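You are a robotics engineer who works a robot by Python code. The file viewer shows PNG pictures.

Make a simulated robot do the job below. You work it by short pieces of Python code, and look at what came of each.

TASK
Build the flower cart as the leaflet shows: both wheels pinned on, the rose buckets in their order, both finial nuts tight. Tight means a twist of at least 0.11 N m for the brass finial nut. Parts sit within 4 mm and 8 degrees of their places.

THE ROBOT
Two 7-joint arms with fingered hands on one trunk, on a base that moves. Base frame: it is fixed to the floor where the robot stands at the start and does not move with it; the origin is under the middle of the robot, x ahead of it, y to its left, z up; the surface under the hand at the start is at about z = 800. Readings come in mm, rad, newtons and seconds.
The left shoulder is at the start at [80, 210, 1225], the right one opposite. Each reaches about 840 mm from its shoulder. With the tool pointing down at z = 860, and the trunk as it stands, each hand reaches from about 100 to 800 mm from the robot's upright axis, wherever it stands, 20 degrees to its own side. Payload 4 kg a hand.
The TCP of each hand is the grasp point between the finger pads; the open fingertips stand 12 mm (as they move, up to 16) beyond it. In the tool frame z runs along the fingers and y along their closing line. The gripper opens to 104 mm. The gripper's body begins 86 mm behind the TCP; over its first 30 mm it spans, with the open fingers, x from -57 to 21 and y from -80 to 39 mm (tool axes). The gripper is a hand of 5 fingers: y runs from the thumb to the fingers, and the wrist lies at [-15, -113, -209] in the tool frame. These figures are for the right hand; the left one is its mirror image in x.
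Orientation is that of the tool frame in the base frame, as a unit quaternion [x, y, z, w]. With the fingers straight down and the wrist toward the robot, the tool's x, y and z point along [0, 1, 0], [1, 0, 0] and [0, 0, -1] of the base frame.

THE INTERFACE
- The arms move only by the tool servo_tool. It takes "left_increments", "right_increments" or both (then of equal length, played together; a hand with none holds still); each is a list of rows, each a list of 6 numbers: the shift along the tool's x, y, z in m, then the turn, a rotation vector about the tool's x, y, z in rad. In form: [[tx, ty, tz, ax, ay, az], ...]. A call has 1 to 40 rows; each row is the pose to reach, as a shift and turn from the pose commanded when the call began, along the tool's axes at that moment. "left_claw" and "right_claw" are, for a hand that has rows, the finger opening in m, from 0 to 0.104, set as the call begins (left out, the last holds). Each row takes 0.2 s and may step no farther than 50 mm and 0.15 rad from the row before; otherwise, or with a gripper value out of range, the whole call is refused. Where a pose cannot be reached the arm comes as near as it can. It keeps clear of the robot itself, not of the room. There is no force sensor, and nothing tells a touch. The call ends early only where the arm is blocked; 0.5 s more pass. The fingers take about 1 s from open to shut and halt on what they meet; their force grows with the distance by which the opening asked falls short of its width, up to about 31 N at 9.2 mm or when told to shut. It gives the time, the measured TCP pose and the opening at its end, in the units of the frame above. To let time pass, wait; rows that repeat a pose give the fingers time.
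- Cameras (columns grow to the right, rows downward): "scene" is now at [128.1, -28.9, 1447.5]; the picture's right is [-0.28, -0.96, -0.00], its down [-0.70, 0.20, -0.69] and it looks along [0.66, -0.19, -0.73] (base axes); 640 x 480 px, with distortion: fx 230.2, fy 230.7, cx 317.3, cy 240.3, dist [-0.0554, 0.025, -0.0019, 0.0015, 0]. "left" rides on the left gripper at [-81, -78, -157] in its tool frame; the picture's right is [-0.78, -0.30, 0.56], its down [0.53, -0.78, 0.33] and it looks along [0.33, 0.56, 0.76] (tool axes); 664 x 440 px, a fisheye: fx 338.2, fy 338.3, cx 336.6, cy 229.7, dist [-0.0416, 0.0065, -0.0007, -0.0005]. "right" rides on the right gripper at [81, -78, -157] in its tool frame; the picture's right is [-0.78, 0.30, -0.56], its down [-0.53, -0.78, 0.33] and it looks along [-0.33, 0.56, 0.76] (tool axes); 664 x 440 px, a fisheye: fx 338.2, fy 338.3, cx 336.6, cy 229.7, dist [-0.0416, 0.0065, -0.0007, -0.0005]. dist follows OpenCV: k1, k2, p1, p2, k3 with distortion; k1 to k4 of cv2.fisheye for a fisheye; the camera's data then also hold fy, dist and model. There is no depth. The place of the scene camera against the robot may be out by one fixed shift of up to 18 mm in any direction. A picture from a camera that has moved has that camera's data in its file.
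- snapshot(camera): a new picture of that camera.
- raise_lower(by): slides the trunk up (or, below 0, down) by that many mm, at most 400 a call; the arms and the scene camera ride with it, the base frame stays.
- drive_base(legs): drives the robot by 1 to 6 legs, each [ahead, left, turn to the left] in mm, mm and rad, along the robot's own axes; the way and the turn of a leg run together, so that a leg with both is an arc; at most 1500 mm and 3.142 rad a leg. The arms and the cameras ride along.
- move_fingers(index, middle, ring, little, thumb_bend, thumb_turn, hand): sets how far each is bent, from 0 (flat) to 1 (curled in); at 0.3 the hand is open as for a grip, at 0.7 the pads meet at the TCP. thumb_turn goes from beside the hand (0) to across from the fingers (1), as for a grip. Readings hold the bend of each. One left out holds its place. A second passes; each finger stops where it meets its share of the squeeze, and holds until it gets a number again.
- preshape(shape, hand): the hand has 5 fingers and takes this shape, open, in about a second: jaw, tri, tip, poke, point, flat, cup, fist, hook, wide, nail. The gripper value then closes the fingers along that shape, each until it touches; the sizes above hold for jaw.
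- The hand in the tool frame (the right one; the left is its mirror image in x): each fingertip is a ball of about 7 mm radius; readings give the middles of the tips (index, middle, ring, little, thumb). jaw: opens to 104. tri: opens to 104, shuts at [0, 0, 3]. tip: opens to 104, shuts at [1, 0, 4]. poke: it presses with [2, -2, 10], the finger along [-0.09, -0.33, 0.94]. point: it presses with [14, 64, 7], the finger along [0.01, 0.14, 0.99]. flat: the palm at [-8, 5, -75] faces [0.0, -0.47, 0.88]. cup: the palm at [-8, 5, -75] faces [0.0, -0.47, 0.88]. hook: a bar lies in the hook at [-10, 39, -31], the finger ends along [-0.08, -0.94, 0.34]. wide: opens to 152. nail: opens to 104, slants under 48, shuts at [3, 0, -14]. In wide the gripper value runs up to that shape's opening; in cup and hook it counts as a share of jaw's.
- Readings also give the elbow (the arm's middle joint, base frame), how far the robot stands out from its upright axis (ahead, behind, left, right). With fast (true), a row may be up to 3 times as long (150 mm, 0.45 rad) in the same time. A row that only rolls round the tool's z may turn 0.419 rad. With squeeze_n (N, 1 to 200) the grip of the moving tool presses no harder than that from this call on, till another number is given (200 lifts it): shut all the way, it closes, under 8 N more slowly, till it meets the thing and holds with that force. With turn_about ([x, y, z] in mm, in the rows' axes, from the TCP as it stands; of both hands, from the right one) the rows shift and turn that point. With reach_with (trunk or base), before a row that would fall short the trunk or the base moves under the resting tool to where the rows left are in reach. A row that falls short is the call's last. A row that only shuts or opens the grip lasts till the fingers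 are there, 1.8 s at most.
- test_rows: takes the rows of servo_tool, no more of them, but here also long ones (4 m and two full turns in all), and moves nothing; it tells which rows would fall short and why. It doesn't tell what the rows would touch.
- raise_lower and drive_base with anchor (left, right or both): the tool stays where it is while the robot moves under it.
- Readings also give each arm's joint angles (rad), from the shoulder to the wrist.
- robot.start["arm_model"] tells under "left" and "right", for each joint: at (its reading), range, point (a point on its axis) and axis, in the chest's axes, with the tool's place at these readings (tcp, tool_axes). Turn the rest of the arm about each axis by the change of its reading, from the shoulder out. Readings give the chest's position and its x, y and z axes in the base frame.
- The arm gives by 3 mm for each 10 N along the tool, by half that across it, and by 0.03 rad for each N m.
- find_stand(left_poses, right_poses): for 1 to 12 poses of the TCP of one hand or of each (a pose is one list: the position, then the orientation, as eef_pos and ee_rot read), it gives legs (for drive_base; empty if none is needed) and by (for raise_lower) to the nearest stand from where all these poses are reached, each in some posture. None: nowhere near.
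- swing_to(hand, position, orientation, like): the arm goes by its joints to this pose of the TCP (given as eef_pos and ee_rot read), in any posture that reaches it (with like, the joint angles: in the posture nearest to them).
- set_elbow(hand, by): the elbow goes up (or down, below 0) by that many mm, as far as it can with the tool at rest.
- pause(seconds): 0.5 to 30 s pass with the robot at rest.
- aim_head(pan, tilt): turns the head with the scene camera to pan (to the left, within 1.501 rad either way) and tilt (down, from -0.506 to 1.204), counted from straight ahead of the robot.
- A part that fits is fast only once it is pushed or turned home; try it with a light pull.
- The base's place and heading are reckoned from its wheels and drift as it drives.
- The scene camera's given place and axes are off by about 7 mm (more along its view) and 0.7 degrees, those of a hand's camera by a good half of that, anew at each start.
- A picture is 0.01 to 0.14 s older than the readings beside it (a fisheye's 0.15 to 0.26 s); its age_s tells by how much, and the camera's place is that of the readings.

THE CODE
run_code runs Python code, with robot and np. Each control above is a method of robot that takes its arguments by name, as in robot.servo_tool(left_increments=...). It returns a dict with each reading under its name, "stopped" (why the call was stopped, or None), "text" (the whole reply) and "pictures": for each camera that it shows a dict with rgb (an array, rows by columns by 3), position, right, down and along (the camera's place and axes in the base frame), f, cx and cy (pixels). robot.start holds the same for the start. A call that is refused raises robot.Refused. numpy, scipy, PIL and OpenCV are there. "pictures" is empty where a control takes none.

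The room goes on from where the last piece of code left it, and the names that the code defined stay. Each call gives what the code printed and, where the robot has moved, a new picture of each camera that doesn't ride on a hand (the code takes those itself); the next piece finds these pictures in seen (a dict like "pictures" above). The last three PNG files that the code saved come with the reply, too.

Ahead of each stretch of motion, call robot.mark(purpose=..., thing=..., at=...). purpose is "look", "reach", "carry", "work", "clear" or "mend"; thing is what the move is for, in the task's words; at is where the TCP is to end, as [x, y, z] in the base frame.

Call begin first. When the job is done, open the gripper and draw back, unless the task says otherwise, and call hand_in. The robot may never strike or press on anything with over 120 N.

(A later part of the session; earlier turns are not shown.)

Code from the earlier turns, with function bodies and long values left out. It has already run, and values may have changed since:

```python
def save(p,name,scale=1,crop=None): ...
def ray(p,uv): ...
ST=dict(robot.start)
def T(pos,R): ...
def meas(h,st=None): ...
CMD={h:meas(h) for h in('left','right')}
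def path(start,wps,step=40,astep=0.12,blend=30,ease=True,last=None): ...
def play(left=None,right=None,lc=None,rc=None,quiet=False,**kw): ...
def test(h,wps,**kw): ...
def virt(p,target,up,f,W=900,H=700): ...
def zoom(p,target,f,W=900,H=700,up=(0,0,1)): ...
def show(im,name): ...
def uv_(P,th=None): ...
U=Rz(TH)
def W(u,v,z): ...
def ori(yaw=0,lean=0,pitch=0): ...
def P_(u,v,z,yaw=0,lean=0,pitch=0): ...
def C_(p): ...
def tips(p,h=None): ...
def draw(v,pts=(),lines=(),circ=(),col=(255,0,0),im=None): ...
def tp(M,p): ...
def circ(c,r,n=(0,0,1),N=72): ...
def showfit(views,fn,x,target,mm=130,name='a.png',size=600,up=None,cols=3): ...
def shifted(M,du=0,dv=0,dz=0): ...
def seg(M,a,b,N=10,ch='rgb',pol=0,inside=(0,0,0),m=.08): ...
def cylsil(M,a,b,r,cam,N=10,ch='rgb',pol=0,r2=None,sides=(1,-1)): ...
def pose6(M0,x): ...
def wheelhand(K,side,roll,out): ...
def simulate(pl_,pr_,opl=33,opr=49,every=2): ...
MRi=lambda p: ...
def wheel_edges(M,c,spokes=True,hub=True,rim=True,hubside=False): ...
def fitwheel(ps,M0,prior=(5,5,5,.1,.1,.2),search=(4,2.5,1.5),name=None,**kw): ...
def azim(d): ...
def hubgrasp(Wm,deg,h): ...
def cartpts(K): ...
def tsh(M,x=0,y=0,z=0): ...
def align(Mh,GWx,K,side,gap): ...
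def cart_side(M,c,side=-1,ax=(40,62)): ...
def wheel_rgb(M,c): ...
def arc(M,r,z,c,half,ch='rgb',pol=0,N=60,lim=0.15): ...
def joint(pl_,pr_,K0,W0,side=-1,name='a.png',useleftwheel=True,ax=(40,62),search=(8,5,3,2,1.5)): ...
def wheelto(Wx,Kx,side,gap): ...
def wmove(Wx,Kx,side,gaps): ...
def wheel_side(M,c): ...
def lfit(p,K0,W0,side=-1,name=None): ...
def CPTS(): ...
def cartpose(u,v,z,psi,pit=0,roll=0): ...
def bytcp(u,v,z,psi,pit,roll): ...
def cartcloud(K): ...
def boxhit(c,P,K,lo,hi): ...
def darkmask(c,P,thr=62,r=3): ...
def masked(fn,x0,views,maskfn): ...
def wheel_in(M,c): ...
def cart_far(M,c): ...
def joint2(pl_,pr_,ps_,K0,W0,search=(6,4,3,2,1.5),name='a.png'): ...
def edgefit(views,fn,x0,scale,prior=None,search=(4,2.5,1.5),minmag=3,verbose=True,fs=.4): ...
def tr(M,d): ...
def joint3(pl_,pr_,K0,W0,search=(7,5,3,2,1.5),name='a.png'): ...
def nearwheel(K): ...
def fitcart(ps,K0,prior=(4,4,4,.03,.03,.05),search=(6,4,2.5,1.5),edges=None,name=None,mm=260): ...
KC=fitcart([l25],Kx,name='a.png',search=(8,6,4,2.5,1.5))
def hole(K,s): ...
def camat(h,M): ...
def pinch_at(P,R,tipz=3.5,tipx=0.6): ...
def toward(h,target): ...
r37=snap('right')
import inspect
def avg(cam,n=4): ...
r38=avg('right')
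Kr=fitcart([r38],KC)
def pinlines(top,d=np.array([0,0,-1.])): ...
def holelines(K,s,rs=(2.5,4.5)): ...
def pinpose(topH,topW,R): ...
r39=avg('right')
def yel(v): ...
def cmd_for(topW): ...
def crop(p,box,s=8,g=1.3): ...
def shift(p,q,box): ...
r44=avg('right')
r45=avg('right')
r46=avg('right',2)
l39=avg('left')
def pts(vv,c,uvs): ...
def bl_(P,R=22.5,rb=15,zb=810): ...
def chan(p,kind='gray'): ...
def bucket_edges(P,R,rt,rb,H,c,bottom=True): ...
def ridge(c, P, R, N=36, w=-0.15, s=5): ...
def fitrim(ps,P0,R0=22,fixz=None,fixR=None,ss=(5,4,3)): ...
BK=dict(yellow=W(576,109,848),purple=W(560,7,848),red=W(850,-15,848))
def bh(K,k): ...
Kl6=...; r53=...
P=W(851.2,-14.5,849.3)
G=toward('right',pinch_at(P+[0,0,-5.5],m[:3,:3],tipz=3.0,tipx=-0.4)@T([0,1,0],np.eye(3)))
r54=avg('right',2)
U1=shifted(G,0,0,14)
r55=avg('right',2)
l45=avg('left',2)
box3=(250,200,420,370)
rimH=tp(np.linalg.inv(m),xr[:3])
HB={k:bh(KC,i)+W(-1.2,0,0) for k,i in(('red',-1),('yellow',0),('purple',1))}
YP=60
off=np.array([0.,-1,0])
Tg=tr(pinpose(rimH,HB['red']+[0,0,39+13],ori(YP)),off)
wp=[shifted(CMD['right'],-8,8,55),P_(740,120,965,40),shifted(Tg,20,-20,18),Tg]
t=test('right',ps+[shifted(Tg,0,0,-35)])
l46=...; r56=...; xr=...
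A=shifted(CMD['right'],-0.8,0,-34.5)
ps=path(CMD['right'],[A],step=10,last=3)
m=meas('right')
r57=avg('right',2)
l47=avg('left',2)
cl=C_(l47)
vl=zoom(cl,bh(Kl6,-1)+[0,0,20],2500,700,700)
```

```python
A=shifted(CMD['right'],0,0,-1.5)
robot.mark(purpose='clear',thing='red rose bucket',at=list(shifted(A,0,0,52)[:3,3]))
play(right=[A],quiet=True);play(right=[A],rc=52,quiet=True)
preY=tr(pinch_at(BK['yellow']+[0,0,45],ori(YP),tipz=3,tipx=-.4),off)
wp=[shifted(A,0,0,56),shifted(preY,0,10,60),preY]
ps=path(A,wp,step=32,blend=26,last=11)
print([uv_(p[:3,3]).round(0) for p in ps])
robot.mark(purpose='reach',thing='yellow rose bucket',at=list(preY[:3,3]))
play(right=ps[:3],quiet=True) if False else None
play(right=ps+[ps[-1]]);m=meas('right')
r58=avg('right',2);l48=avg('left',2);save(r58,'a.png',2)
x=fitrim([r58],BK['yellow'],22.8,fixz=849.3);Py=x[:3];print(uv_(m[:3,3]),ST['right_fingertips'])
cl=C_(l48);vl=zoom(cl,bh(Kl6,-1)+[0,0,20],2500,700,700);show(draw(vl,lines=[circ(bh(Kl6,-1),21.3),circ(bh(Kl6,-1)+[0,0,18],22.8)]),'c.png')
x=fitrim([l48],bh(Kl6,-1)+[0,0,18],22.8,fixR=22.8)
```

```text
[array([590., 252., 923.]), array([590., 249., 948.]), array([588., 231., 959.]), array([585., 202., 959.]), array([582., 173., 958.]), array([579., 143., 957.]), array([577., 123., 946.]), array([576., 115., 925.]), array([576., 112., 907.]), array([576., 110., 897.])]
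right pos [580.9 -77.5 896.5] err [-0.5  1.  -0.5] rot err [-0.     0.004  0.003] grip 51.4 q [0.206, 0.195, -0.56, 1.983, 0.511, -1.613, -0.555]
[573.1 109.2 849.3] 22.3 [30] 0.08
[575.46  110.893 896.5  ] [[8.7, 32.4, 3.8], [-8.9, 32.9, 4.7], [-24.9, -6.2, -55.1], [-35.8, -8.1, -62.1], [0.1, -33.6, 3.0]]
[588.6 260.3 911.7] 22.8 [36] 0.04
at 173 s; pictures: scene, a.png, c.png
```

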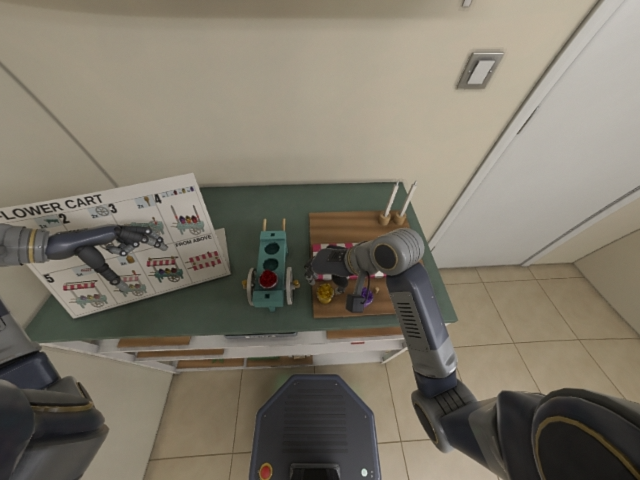

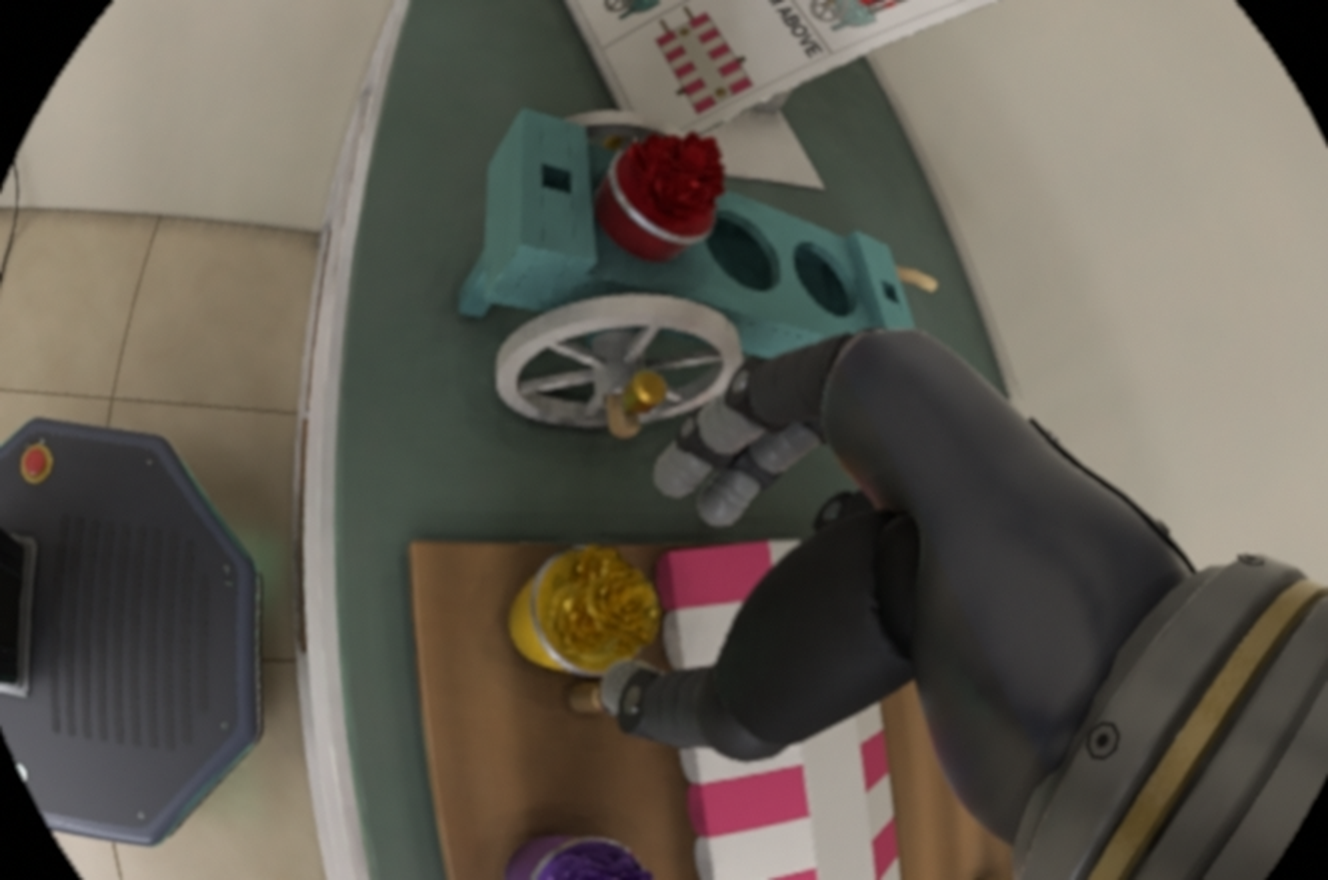

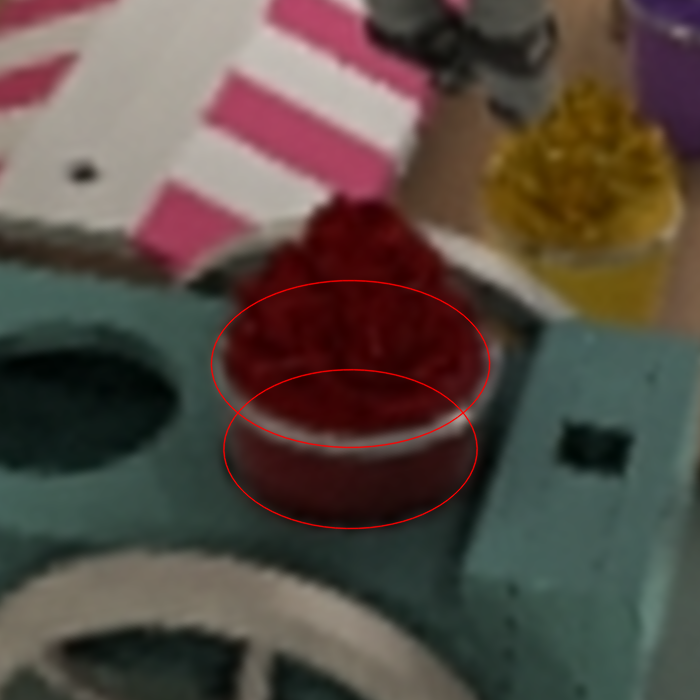

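```python
def pick_bucket(name,P):
    m=meas('right')
    G=toward('right',pinch_at(P+[0,0,-5.5],m[:3,:3],tipz=3.0,tipx=-0.4))
    robot.mark(purpose='reach',thing=name+' rose bucket',at=list(G[:3,3]))
    ps=path(CMD['right'],[G],step=17,last=6);play(right=ps,rc=61,quiet=True)
    play(right=[G,G],rc=36.5);print(ST['right_fingertips'])
    U1=shifted(G,0,0,14)
    robot.mark(purpose='carry',thing=name+' rose bucket',at=list(U1[:3,3]))
    ps=path(G,[U1],step=7,ease=False);play(right=ps+[ps[-1]]);print(ST['right_fingertips'])
    r=avg('right',2);l=avg('left',2)
    vl=zoom(C_(l),P+[0,0,10],3500,680,680);show(np.hstack([crop(r,box3,4),vl['rgb']]),'b.png')
    xr=fitrim([r],P+[0,0,14],22.8,fixz=tips(r)[[0,1,4],2].mean()+5.5);rimH=tp(np.linalg.inv(meas('right')),xr[:3]);print(rimH)
    return r,l,rimH
r59,l49,rimH=pick_bucket('yellow',W(574.3,109.9,849))
```

```text
right pos [579.8 -78.  846.4] err [ 0.1  0.8 -0.6] rot err [-0.003  0.003  0.004] grip 37.4 q [0.229, 0.077, -0.552, 1.895, 0.469, -1.47, -0.689]
[[8.6, 23.7, 3.8], [-10.2, 25.1, 4.3], [-24.8, -8.2, -62.2], [-36.6, -6.3, -68.8], [0.4, -28.3, 2.9]]
right pos [579.2 -78.1 861.7] err [-0.5  0.7  0.7] rot err [-0.003  0.003  0.004] grip 37.0 q [0.223, 0.103, -0.552, 1.925, 0.478, -1.511, -0.656]
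[[9.8, 24.8, 4.3], [-10.2, 25.1, 4.3], [-24.6, -5.3, -60.4], [-37.3, -7.6, -65.4], [0.0, -29.0, 3.4]]
[574.2 108.9 863.2] 22.9 [27] 0.18
[-0.603 -0.726 -1.466]
at 177 s; pictures: scene, b.png
```

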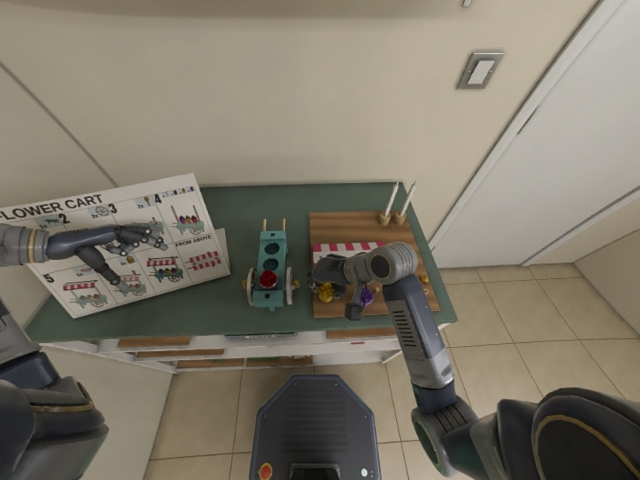

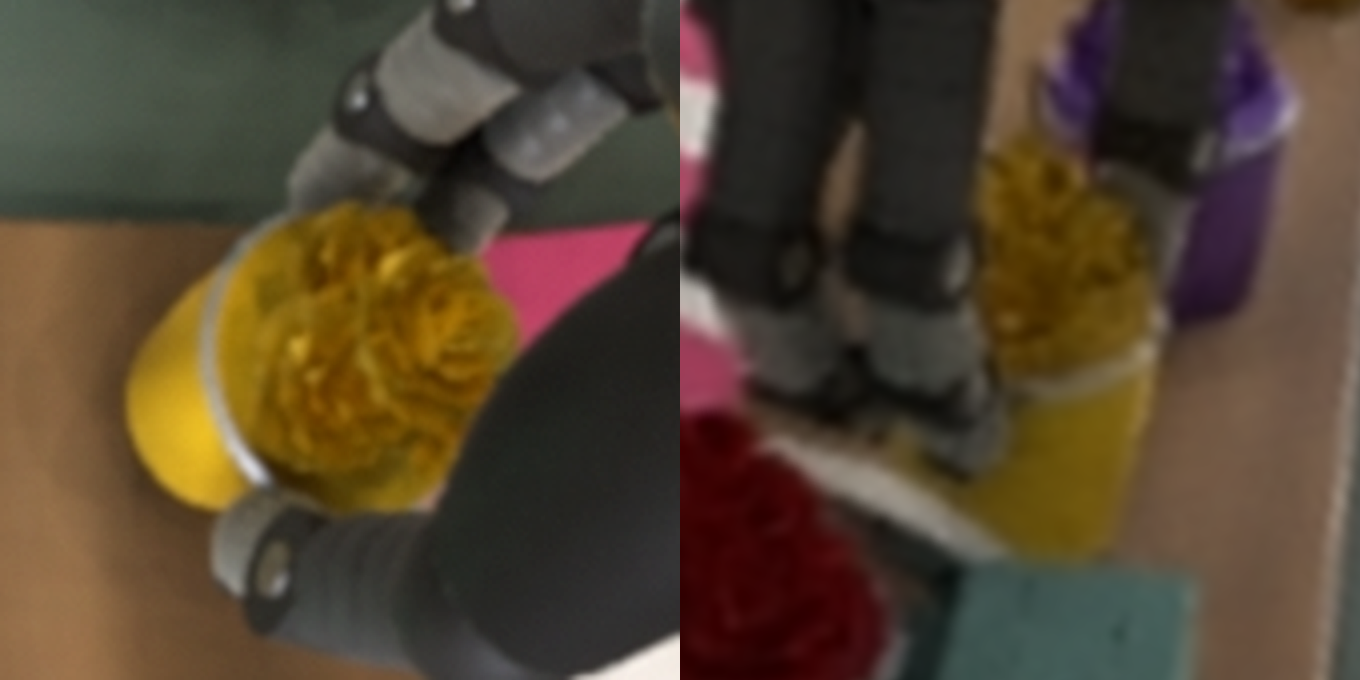

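```python
def over_hole(name,k,wps,yaw):
    Tg=tr(pinpose(rimH,HB[name]+[0,0,39+12],ori(yaw)),np.array([0.3,-1.7,-0.5]))
    ps=path(CMD['right'],wps(Tg)+[Tg],step=32,blend=30,last=9)
    print([uv_(tp(p,rimH)).round(0)-[0,0,39] for p in ps])
    t=test('right',ps+[shifted(Tg,0,0,-35)])
    assert t.startswith('every row'),t
    robot.mark(purpose='carry',thing=name+' rose bucket',at=list(Tg[:3,3]))
    play(right=ps+[ps[-1]]);m=meas('right')
    r=avg('right',2);l=avg('left',2)
    K=fitcart([r],Kr);zz=tips(r)[[0,1,4],2].mean()+5.5
    xr=fitrim([r],tp(m,rimH),22.8,fixz=zz);print('hole',uv_(bh(K,k)))
    xl=fitrim([l],tp(m,rimH),22.8,fixz=zz);print('hole',uv_(bh(Kl6,k)))
    vl=zoom(C_(l),bh(Kl6,k)+[0,0,30],2500,880,880)
    show(np.hstack([crop(r,(170,170,390,390),4),draw(vl,lines=[circ(bh(Kl6,k),21.3),circ(bh(Kl6,k)+[0,0,12],16.5),circ(bh(Kl6,k)+[0,0,51],22.8)])]),'c.png')
    return r,l
r60,l50=over_hole('yellow',0,lambda Tg:[P_(600,115,940,63),shifted(Tg,8,-85,18),shifted(Tg,4,-10,14)],70)
```

```text
[array([581., 110., 842.]), array([590., 112., 871.]), array([602., 119., 895.]), array([620., 135., 909.]), array([639., 158., 915.]), array([648., 184., 918.]), array([648., 213., 917.]), array([646., 234., 913.]), array([645., 248., 909.]), array([643., 253., 902.])]
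right pos [690.7  37.5 938.9] err [ 1.   0.6 -0.3] rot err [-0.003  0.003  0.004] grip 37.9 q [-0.166, 0.717, -0.613, 1.503, 0.672, -1.473, -0.335]
n 100 med 0.34 in 0.67
cart axle [594.6 254.2 848.3] x [ 0.01  -1.     0.015] y [ 0.999  0.009 -0.048]
[643.7 254.7 940.2] 23.0 [23] 0.11
hole [640.863 255.24  886.027]
[643.3 252.  940.2] 23.2 [16] 0.34
hole [642.829 255.569 889.394]
at 179 s; pictures: scene, c.png
```

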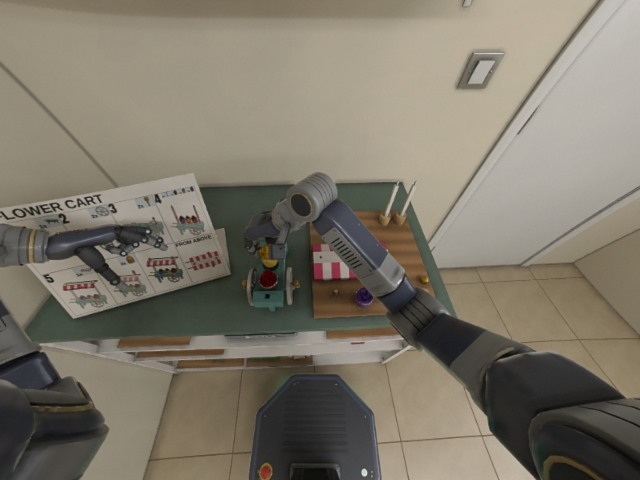

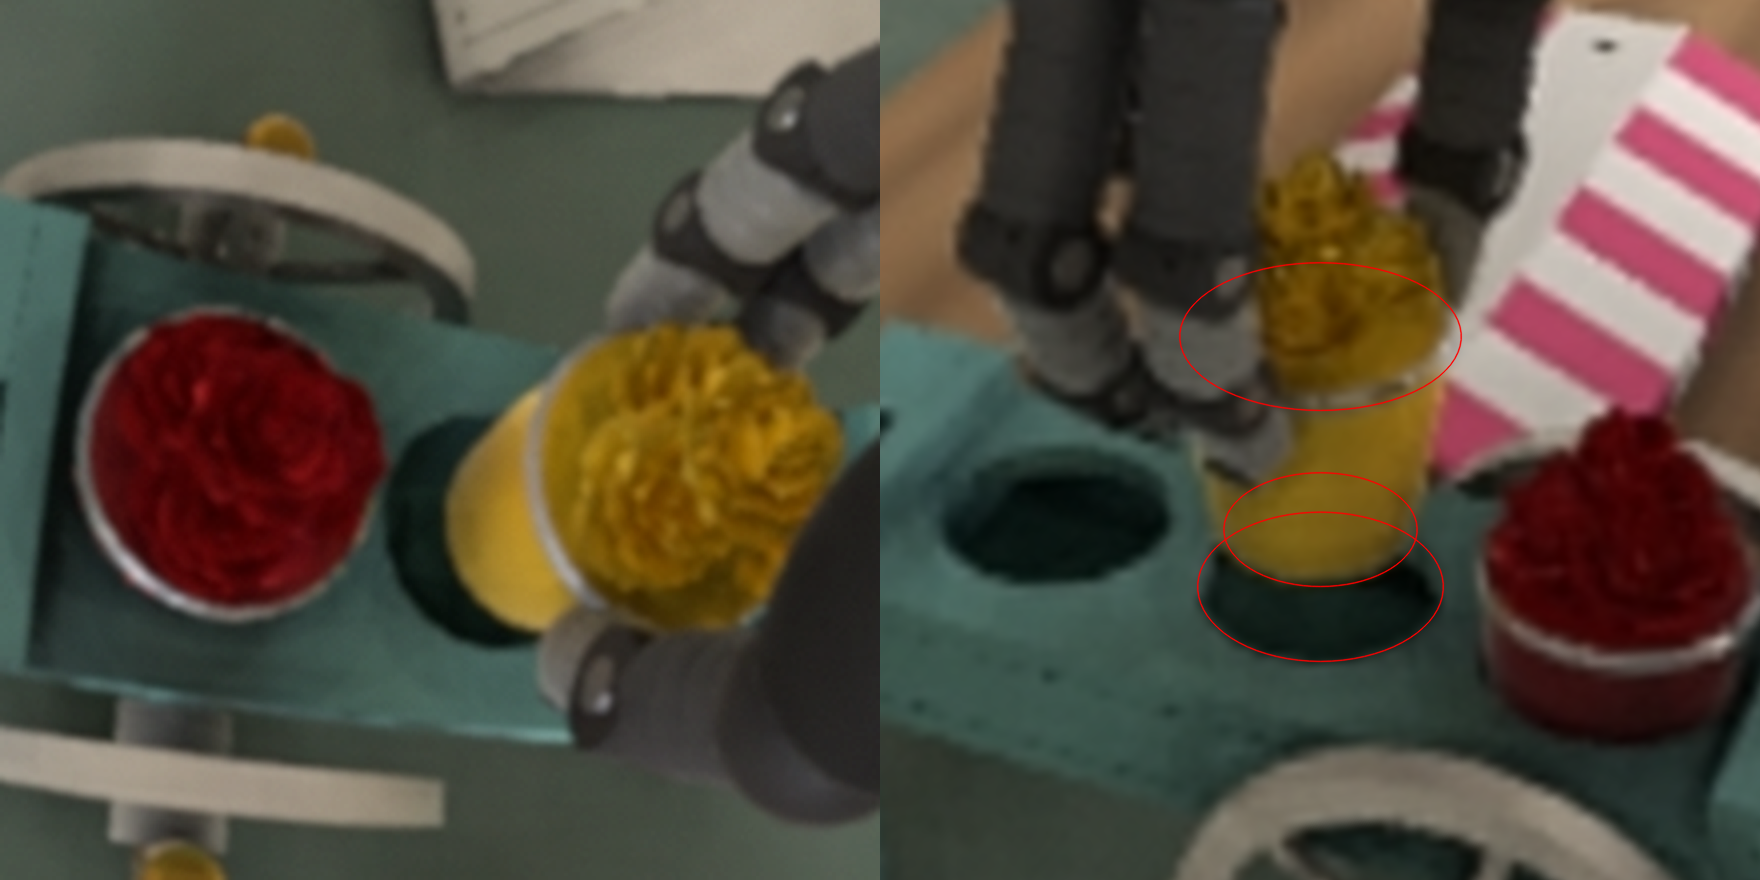

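```python
A=shifted(CMD['right'],-1.0,0.3,-34)
robot.mark(purpose='carry',thing='yellow rose bucket',at=list(A[:3,3]))
ps=path(CMD['right'],[A],step=10,last=3);play(right=ps)
r61=avg('right',1);print(ST['right_fingertips'])
robot.mark(purpose='clear',thing='yellow rose bucket',at=list(shifted(A,0,0,52)[:3,3]))
play(right=[A],rc=52,quiet=True)
preP=tr(pinch_at(BK['purple']+[0,0,45],ori(YP),tipz=3,tipx=-.4),off)
wp=[shifted(A,0,0,56),shifted(preP,6,20,55),preP]
ps=path(A,wp,step=36,blend=26,last=11)
print([uv_(p[:3,3]).round(0) for p in ps])
robot.mark(purpose='reach',thing='purple rose bucket',at=list(preP[:3,3]))
play(right=ps+[ps[-1]]);m=meas('right')
r62=avg('right',2);l51=avg('left',2);save(r62,'a.png',2)
x=fitrim([r62],BK['purple'],22.8,fixz=849.3);print(uv_(m[:3,3]),ST['right_fingertips'])
cl=C_(l51);vl=zoom(cl,bh(Kl6,-.5)+[0,0,20],2500,900,700);show(draw(vl,lines=[circ(bh(Kl6,k)+[0,0,18],22.8) for k in(-1,0)]),'c.png')
```

```text
right pos [688.5  39.3 904.9] err [-0.4  1.8 -0.3] rot err [-0.003  0.003  0.004] grip 37.3 q [-0.161, 0.649, -0.628, 1.471, 0.642, -1.393, -0.377]
[[9.5, 25.3, 4.7], [-10.2, 25.1, 4.3], [-24.9, -6.4, -60.4], [-35.9, -6.7, -65.5], [0.2, -29.3, 2.8]]
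[array([641., 254., 927.]), array([639., 248., 953.]), array([631., 222., 960.]), array([620., 189., 959.]), array([609., 156., 957.]), array([598., 124., 956.]), array([588.,  91., 955.]), array([577.,  58., 953.]), array([568.,  31., 945.]), array([564.,  18., 925.]), array([562.,  11., 907.]), array([561.,   8., 897.])]
right pos [ 534.5 -169.9  896.5] err [ 0.2  0.9 -0.4] rot err [ 0.002 -0.005  0.004] grip 52.0 q [0.483, 0.105, -0.41, 2.059, 0.649, -1.799, -0.894]
[559.4   7.6 849.3] 22.3 [34] 0.01
[560.788   8.543 896.5  ] [[9.4, 33.1, 4.4], [-8.5, 33.2, 4.4], [-25.0, -7.3, -56.2], [-35.7, -7.9, -62.0], [0.4, -34.0, 2.9]]
at 185 s; pictures: scene, a.png, c.png
```

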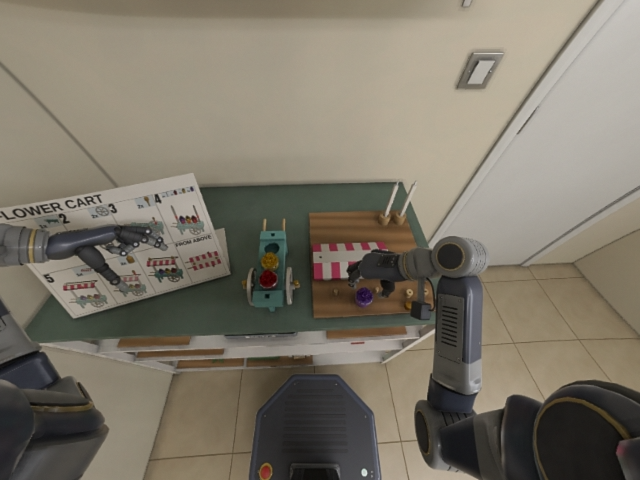

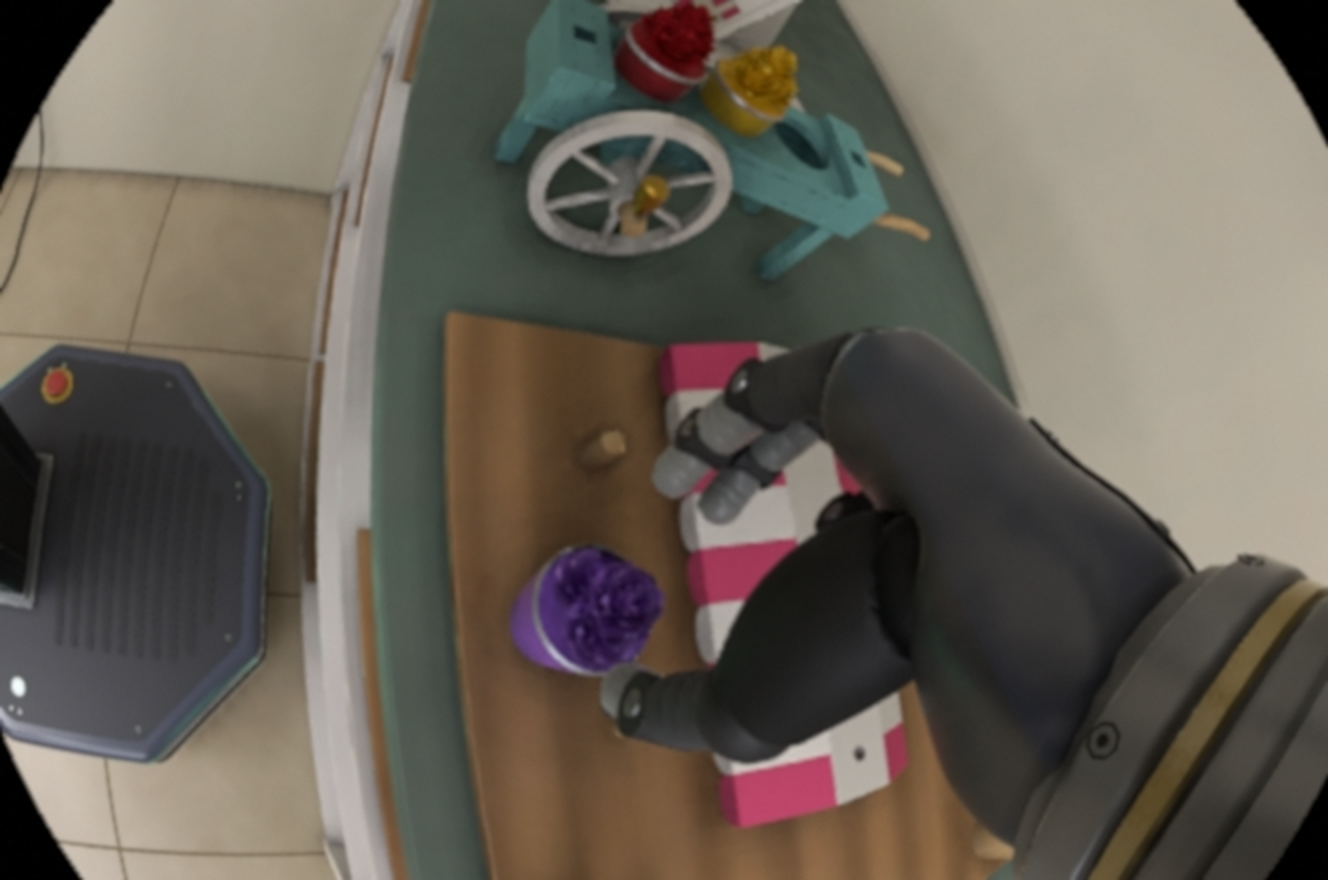

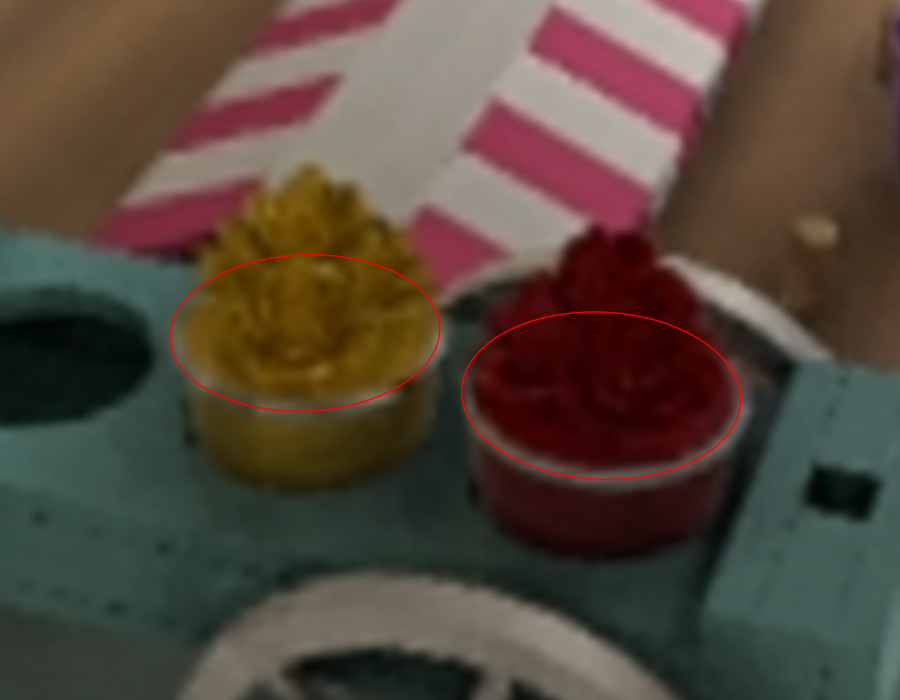

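```python
r63,l52,rimH=pick_bucket('purple',W(560.2,8.0,849))
assert np.linalg.norm(rimH[:2])<4 and 35<ST['right_grip_width']<42
r64,l53=over_hole('purple',1,lambda Tg:[P_(590,30,925,62),shifted(Tg,4,-85,16),shifted(Tg,3,-10,13)],70)
```

```text
right pos [ 533.  -170.1  847.7] err [-0.3  0.8  0.8] rot err [ 0.002 -0.001 -0.003] grip 37.1 q [0.494, -0.01, -0.396, 1.967, 0.592, -1.662, -1.038]
[[8.5, 26.4, 4.1], [-9.4, 27.6, 3.5], [-24.8, -7.3, -62.1], [-35.3, -7.6, -66.4], [-0.2, -24.7, 2.5]]
right pos [ 533.5 -170.1  861.1] err [0.2 0.8 0.2] rot err [ 0.002 -0.001 -0.003] grip 38.3 q [0.489, 0.019, -0.398, 1.997, 0.604, -1.702, -0.997]
[[8.5, 26.4, 4.1], [-9.4, 27.6, 3.5], [-25.5, -4.1, -64.8], [-37.1, -5.6, -70.0], [-0.1, -26.3, 3.2]]
[560.8   8.9 863. ] 22.2 [28] 0.23
[-0.305  1.212 -1.915]
[array([569.,  14., 841.]), array([581.,  24., 866.]), array([596.,  38., 885.]), array([614.,  60., 894.]), array([633.,  84., 899.]), array([652., 108., 905.]), array([670., 132., 910.]), array([688., 156., 914.]), array([697., 184., 916.]), array([698., 212., 916.]), array([697., 233., 912.]), array([696., 247., 908.]), array([695., 253., 901.])]
right pos [738.1  20.2 937.5] err [-0.1  1.7 -1. ] rot err [-0.003 -0.003 -0.005] grip 37.4 q [-0.178, 0.82, -0.571, 1.304, 0.724, -1.41, -0.433]
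n 133 med 0.41 in 0.62
cart axle [596.9 254.5 851.8] x [ 0.    -1.    -0.018] y [1.    0.    0.001]
[694.2 253.4 939.5] 22.9 [25] 0.04
hole [693.449 253.837 891.745]
[698.9 253.1 939.5] 24.8 [20] 0.11
hole [695.035 255.534 889.575]
at 193 s; pictures: scene, b.png, c.png
```

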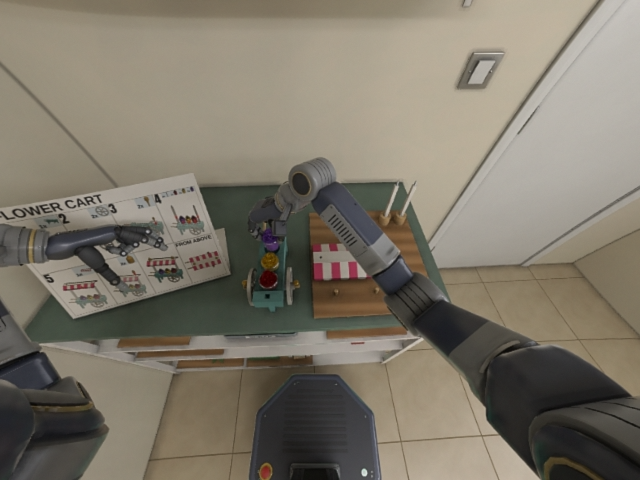

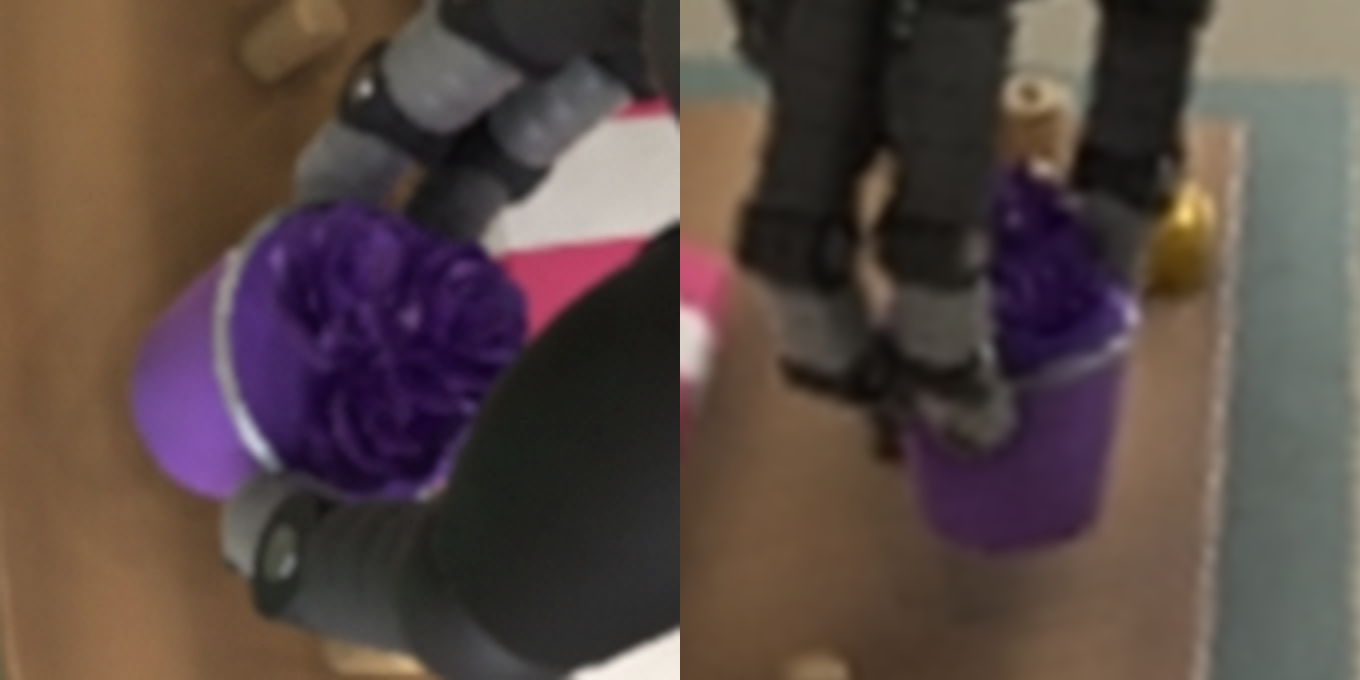

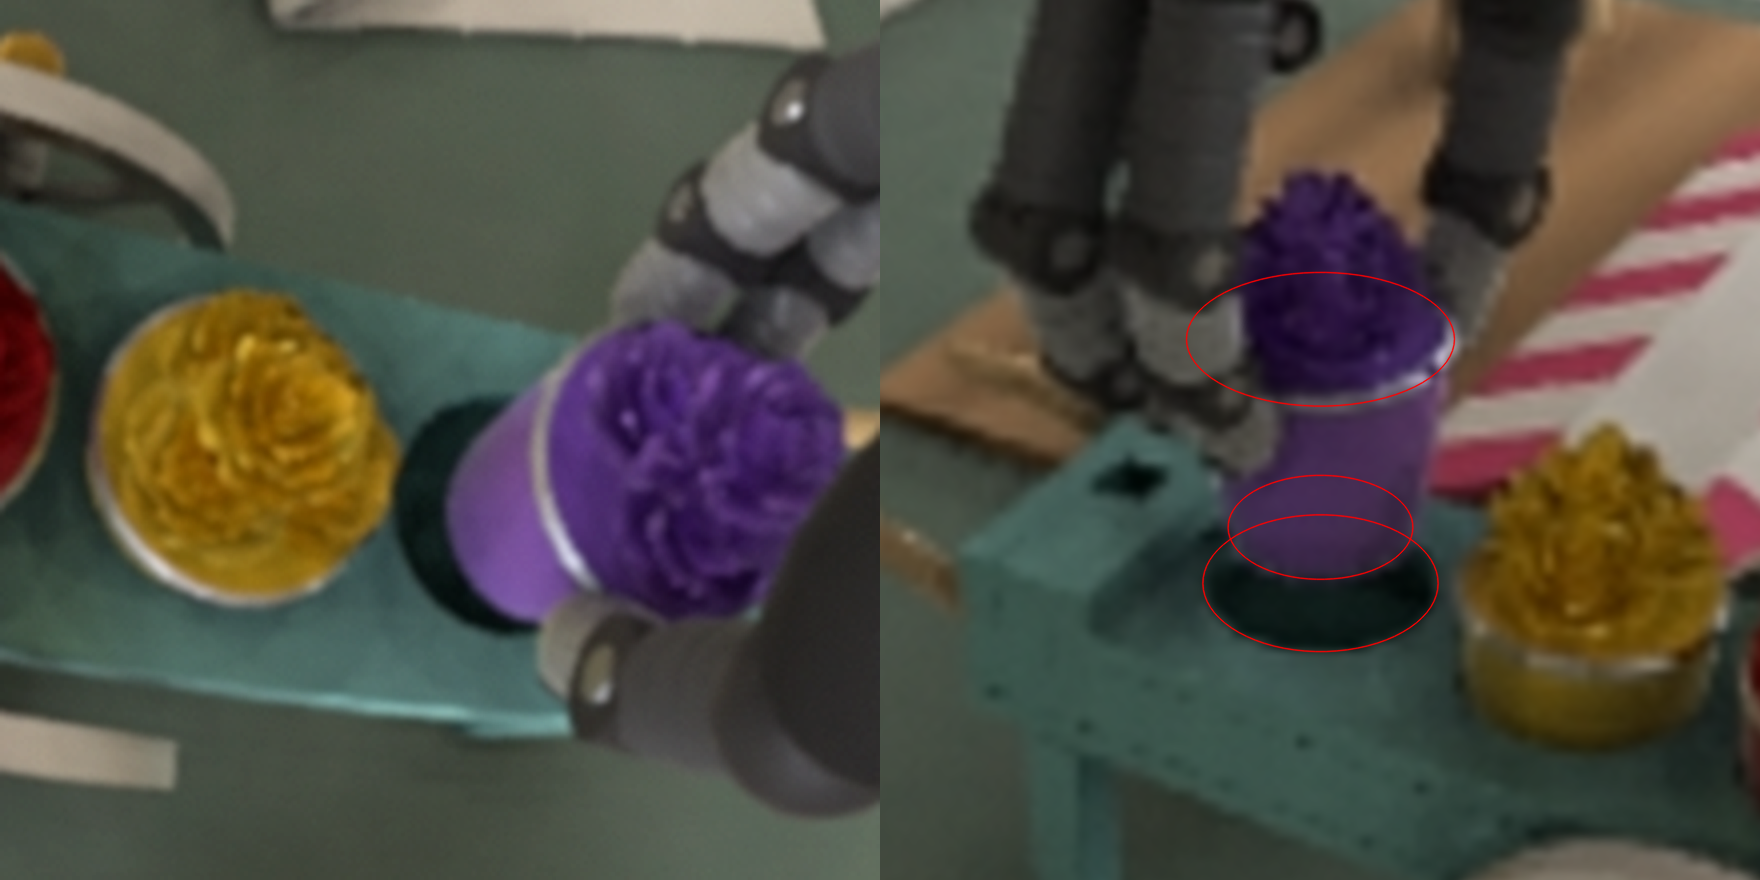

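```python
PT=[W(848.4,-111.3,988.6),W(848.8,-165.8,988.7)]
ims=[]
for p in(r37,r45,r44,r39,r53,l39,l48):
    c=C_(p);t0=W(848,-138,905);d=np.linalg.norm(t0-c['position']);v=zoom(c,t0,d*4.2,400,900);ims.append(v['rgb'])
show(np.hstack(ims[:4]),'a.png');show(np.hstack(ims[4:]),'b.png')
c=C_(r56);v=virt(c,c['position']+ray(c,(448,66))*300,(0,0,1),2600,1000,900);v['rgb']=np.clip(v['rgb']*1.4,0,255).astype(np.uint8);show(v['rgb'],'c.png')
```

```text
at 193 s; pictures: a.png, b.png, c.png
```

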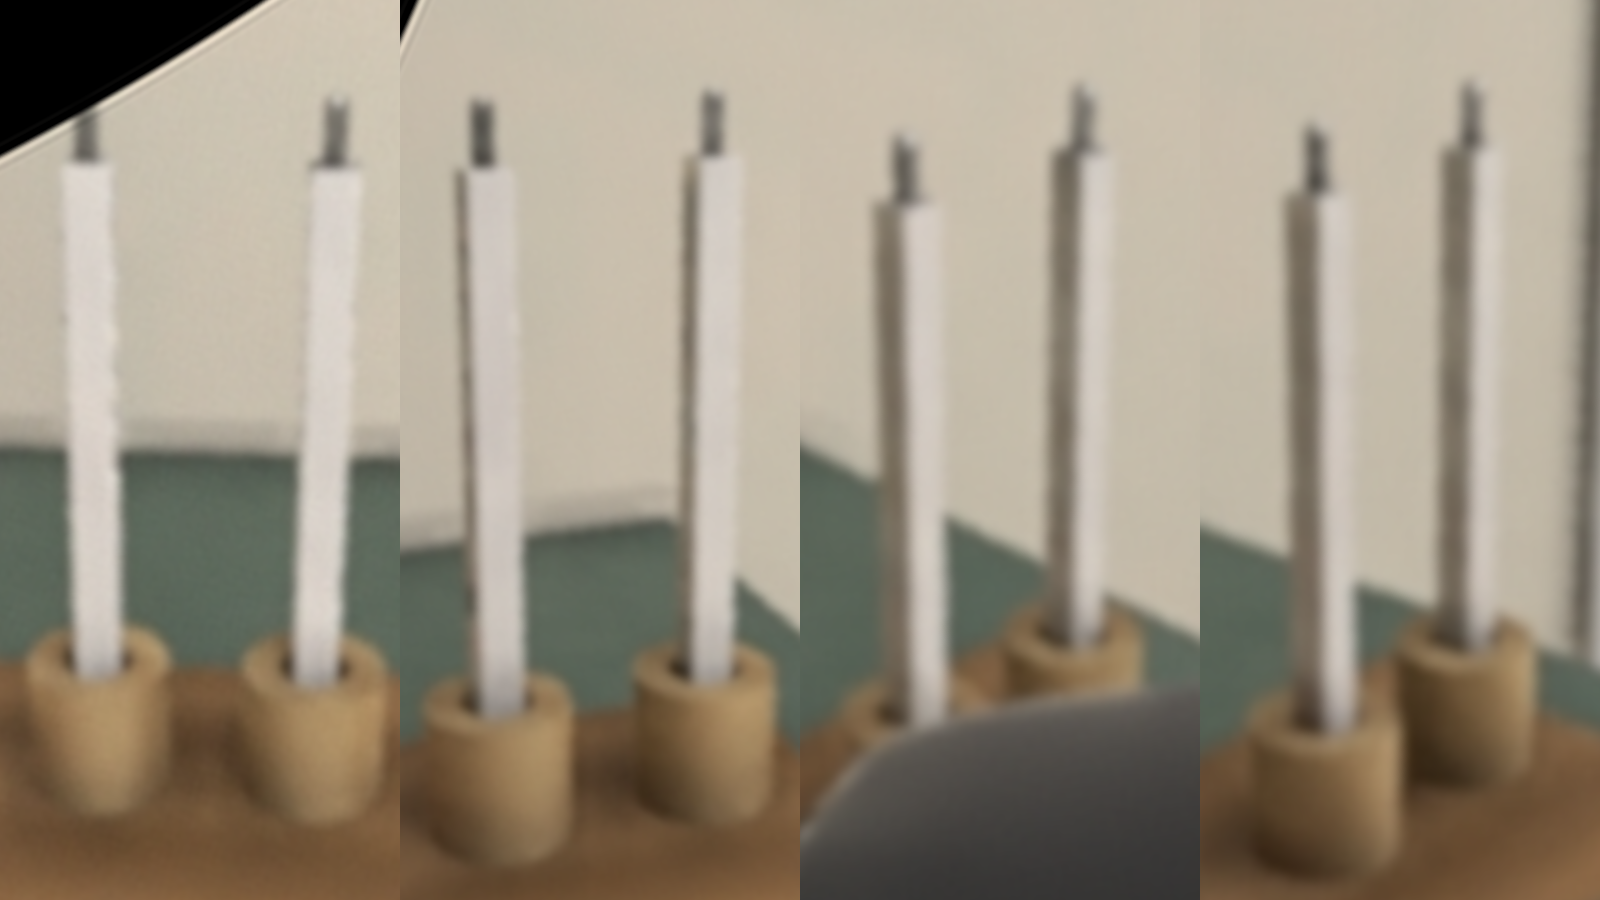

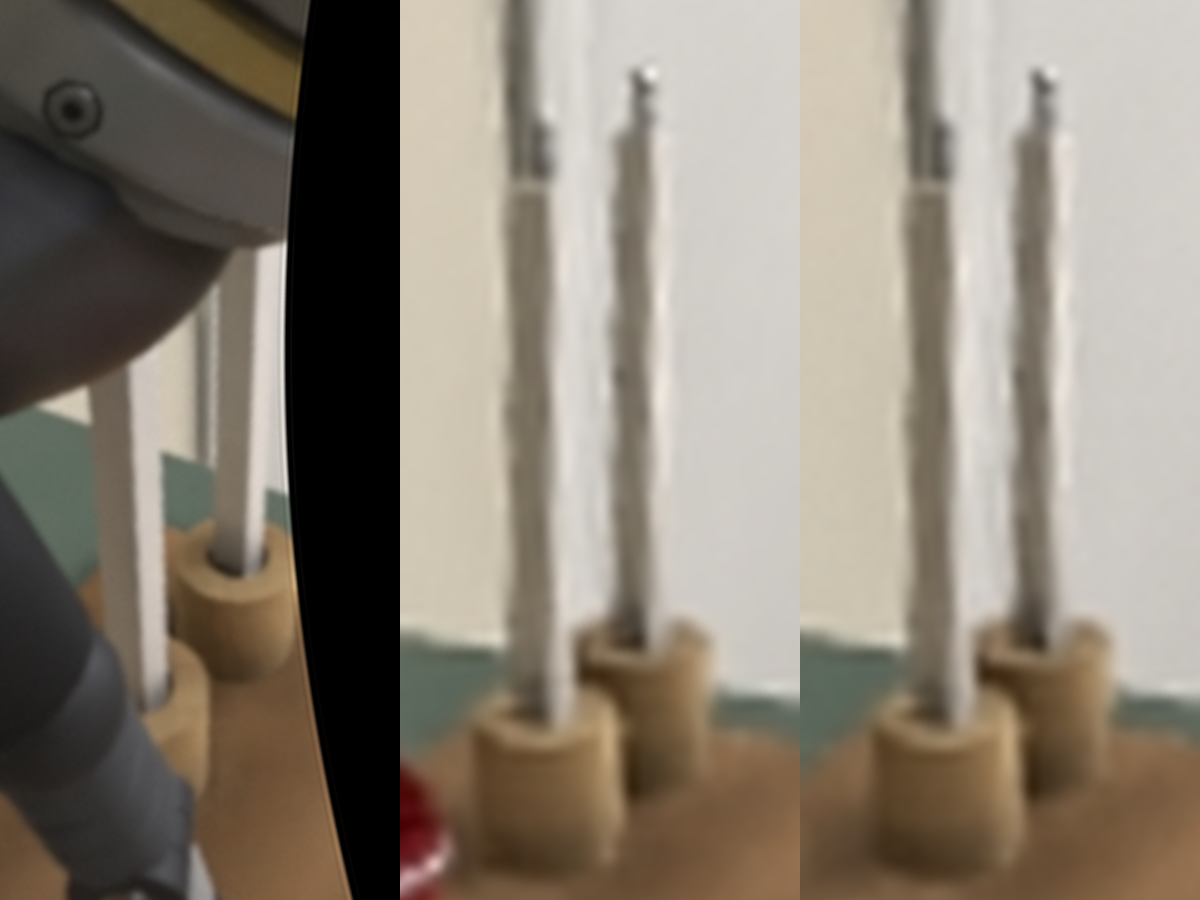

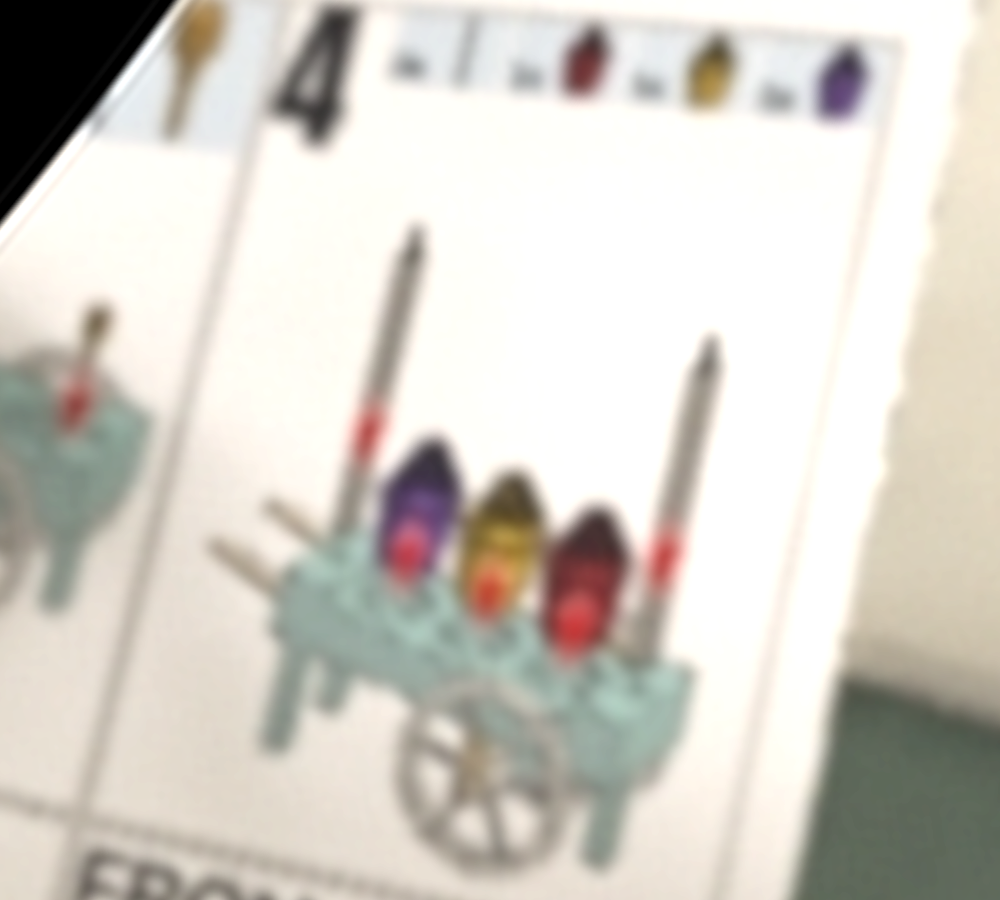

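```python
def post_edges(M,a,c,z0=-120,z1=-4,N=24,stud=True,top=True):
    # M: frame at the shoulder centre, z up
    cl_=tp(np.linalg.inv(M),c['position']);E=[];h=a/2
    sx,sy=np.sign(cl_[0]),np.sign(cl_[1]);vx,vy=abs(cl_[0])>h+.12*abs(cl_[1]),abs(cl_[1])>h+.12*abs(cl_[0])
    cs=[(sx,sy)]+([(sx,-sy)] if vx else [])+([(-sx,sy)] if vy else [])
    for i,j in cs:E.append(seg(M,[i*h,j*h,z0],[i*h,j*h,z1],N,m=0,inside=(-i,-j*1.01,0)))
    if stud:
        E+=cylsil(M,[0,0,4],[0,0,12],2.9,c,5)
    return E
PF=[]
for k in(0,1):
    vs=[C_(p) for p in(r37,r45,r44,r39,r38,r46,l39)]
    M0=T(PT[k]+[0,0,-16.5],U)
    def fn(x,c,i): 
        Mx=pose6(M0,np.r_[x[0],x[1],0,x[2:5]]);d=Mx[:3,3]-c['position'];n=np.cross(d,[0,0,1]);n/=np.linalg.norm(n)
        return post_edges(tr(Mx,n*x[6+i]),x[5],c,z0=-110)
    x0=np.r_[np.zeros(5),11,np.zeros(len(vs))]
    x,_=edgefit(vs,fn,x0,[1,1,.01,.01,.05,1]+[1]*len(vs),prior=[5,5,.05,.05,.3,3]+[1.]*len(vs),search=(3,2,1.5))
    Mx=pose6(M0,np.r_[x[0],x[1],0,x[2:5]]);PF.append(Mx)
    print(uv_(Mx[:3,3]).round(1),'tilt',np.degrees(x[2:4]).round(2),'yaw',np.degrees(x[4]).round(1),'a',x[5].round(2),x[6:].round(1),'z axis',uv_(Mx[:3,2]))
    showfit(vs[:6],fn,x,Mx[:3,3]+[0,0,-15],mm=80,size=400,name='ab'[k]+'.png',up=(0,0,1))
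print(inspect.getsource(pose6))
```

```text
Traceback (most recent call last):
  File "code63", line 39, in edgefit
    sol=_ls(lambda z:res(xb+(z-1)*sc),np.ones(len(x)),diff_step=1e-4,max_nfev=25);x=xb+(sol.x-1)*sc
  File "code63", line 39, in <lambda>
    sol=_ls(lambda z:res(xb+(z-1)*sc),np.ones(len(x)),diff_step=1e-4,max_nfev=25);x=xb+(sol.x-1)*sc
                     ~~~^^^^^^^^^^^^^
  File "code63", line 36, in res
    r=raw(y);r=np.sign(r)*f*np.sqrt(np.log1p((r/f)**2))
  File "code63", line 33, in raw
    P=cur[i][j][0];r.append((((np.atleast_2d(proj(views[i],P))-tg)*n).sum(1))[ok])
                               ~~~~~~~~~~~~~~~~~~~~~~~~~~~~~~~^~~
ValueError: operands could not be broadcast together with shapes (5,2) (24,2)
at 193 s; pictures: none, as the robot has not moved
```

```python
def post_edges(M,a,c,z0=-120,z1=-4,N=24,stud=True,Mref=None):
    cl_=tp(np.linalg.inv(M if Mref is None else Mref),c['position']);E=[];h=a/2
    sx,sy=np.sign(cl_[0]),np.sign(cl_[1]);vx,vy=abs(cl_[0])>h+.2*abs(cl_[1]),abs(cl_[1])>h+.2*abs(cl_[0])
    cs=([(sx,sy)] if (vx and vy) else [])
    if vx and vy: cs+=[(sx,-sy),(-sx,sy)]
    elif vx: cs+=[(sx,-sy),(sx,sy) if abs(cl_[1])<h+.06*abs(cl_[0]) else None]
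    else: cs+=[(-sx,sy),(sx,sy) if abs(cl_[0])<h+.06*abs(cl_[1]) else None]
    for ij in cs:
        if ij: i,j=ij;E.append(seg(M,[i*h,j*h,z0],[i*h,j*h,z1],N,m=0,inside=(-i,-j*1.01,0)))
    if stud: E+=cylsil(M,[0,0,4],[0,0,12],2.9,c,5)
    return E
PF=[]
for k in(0,1):
    vs=[C_(p) for p in(r37,r45,r44,r39,r38,r46,l39)]
    M0=T(PT[k]+[0,0,-16.5],U)
    def fn(x,c,i): 
        Mx=pose6(M0,np.r_[x[0],x[1],0,x[2:5]]);d=Mx[:3,3]-c['position'];n=np.cross(d,[0,0,1]);n/=np.linalg.norm(n)
        return post_edges(tr(Mx,n*x[6+i]),x[5],c,z0=-110,Mref=M0)
    x0=np.r_[np.zeros(5),11,np.zeros(len(vs))]
    x,_=edgefit(vs,fn,x0,[1,1,.01,.01,.05,1]+[1]*len(vs),prior=[5,5,.05,.05,.3,3]+[1.]*len(vs),search=(3,2,1.5))
    Mx=pose6(M0,np.r_[x[0],x[1],0,x[2:5]]);PF.append(Mx)
    print(uv_(Mx[:3,3]).round(1),'tilt',np.degrees(x[2:4]).round(2),'yaw',np.degrees(x[4]).round(1),'a',x[5].round(2),x[6:].round(1),'z axis',uv_(Mx[:3,2]))
    showfit(vs[:6],fn,x,Mx[:3,3]+[0,0,-15],mm=80,size=400,name='ab'[k]+'.png',up=(0,0,1))
```

```text
n 449 med 0.15 in 0.92
[ 850.4 -112.3  972.1] tilt [ 0.1  -0.09] yaw -1.5 a 10.57 [ 0.4 -0.   0.   0.4  0.4 -0.9 -0.3] z axis [-0.002 -0.002  1.   ]
n 519 med 0.13 in 0.95
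[ 851.  -167.1  972.2] tilt [0.09 0.02] yaw -0.9 a 10.54 [ 0.9 -0.2 -0.   0.2  0.4 -1.3 -0.1] z axis [ 0.    -0.002  1.   ]
at 193 s; pictures: a.png, b.png
```

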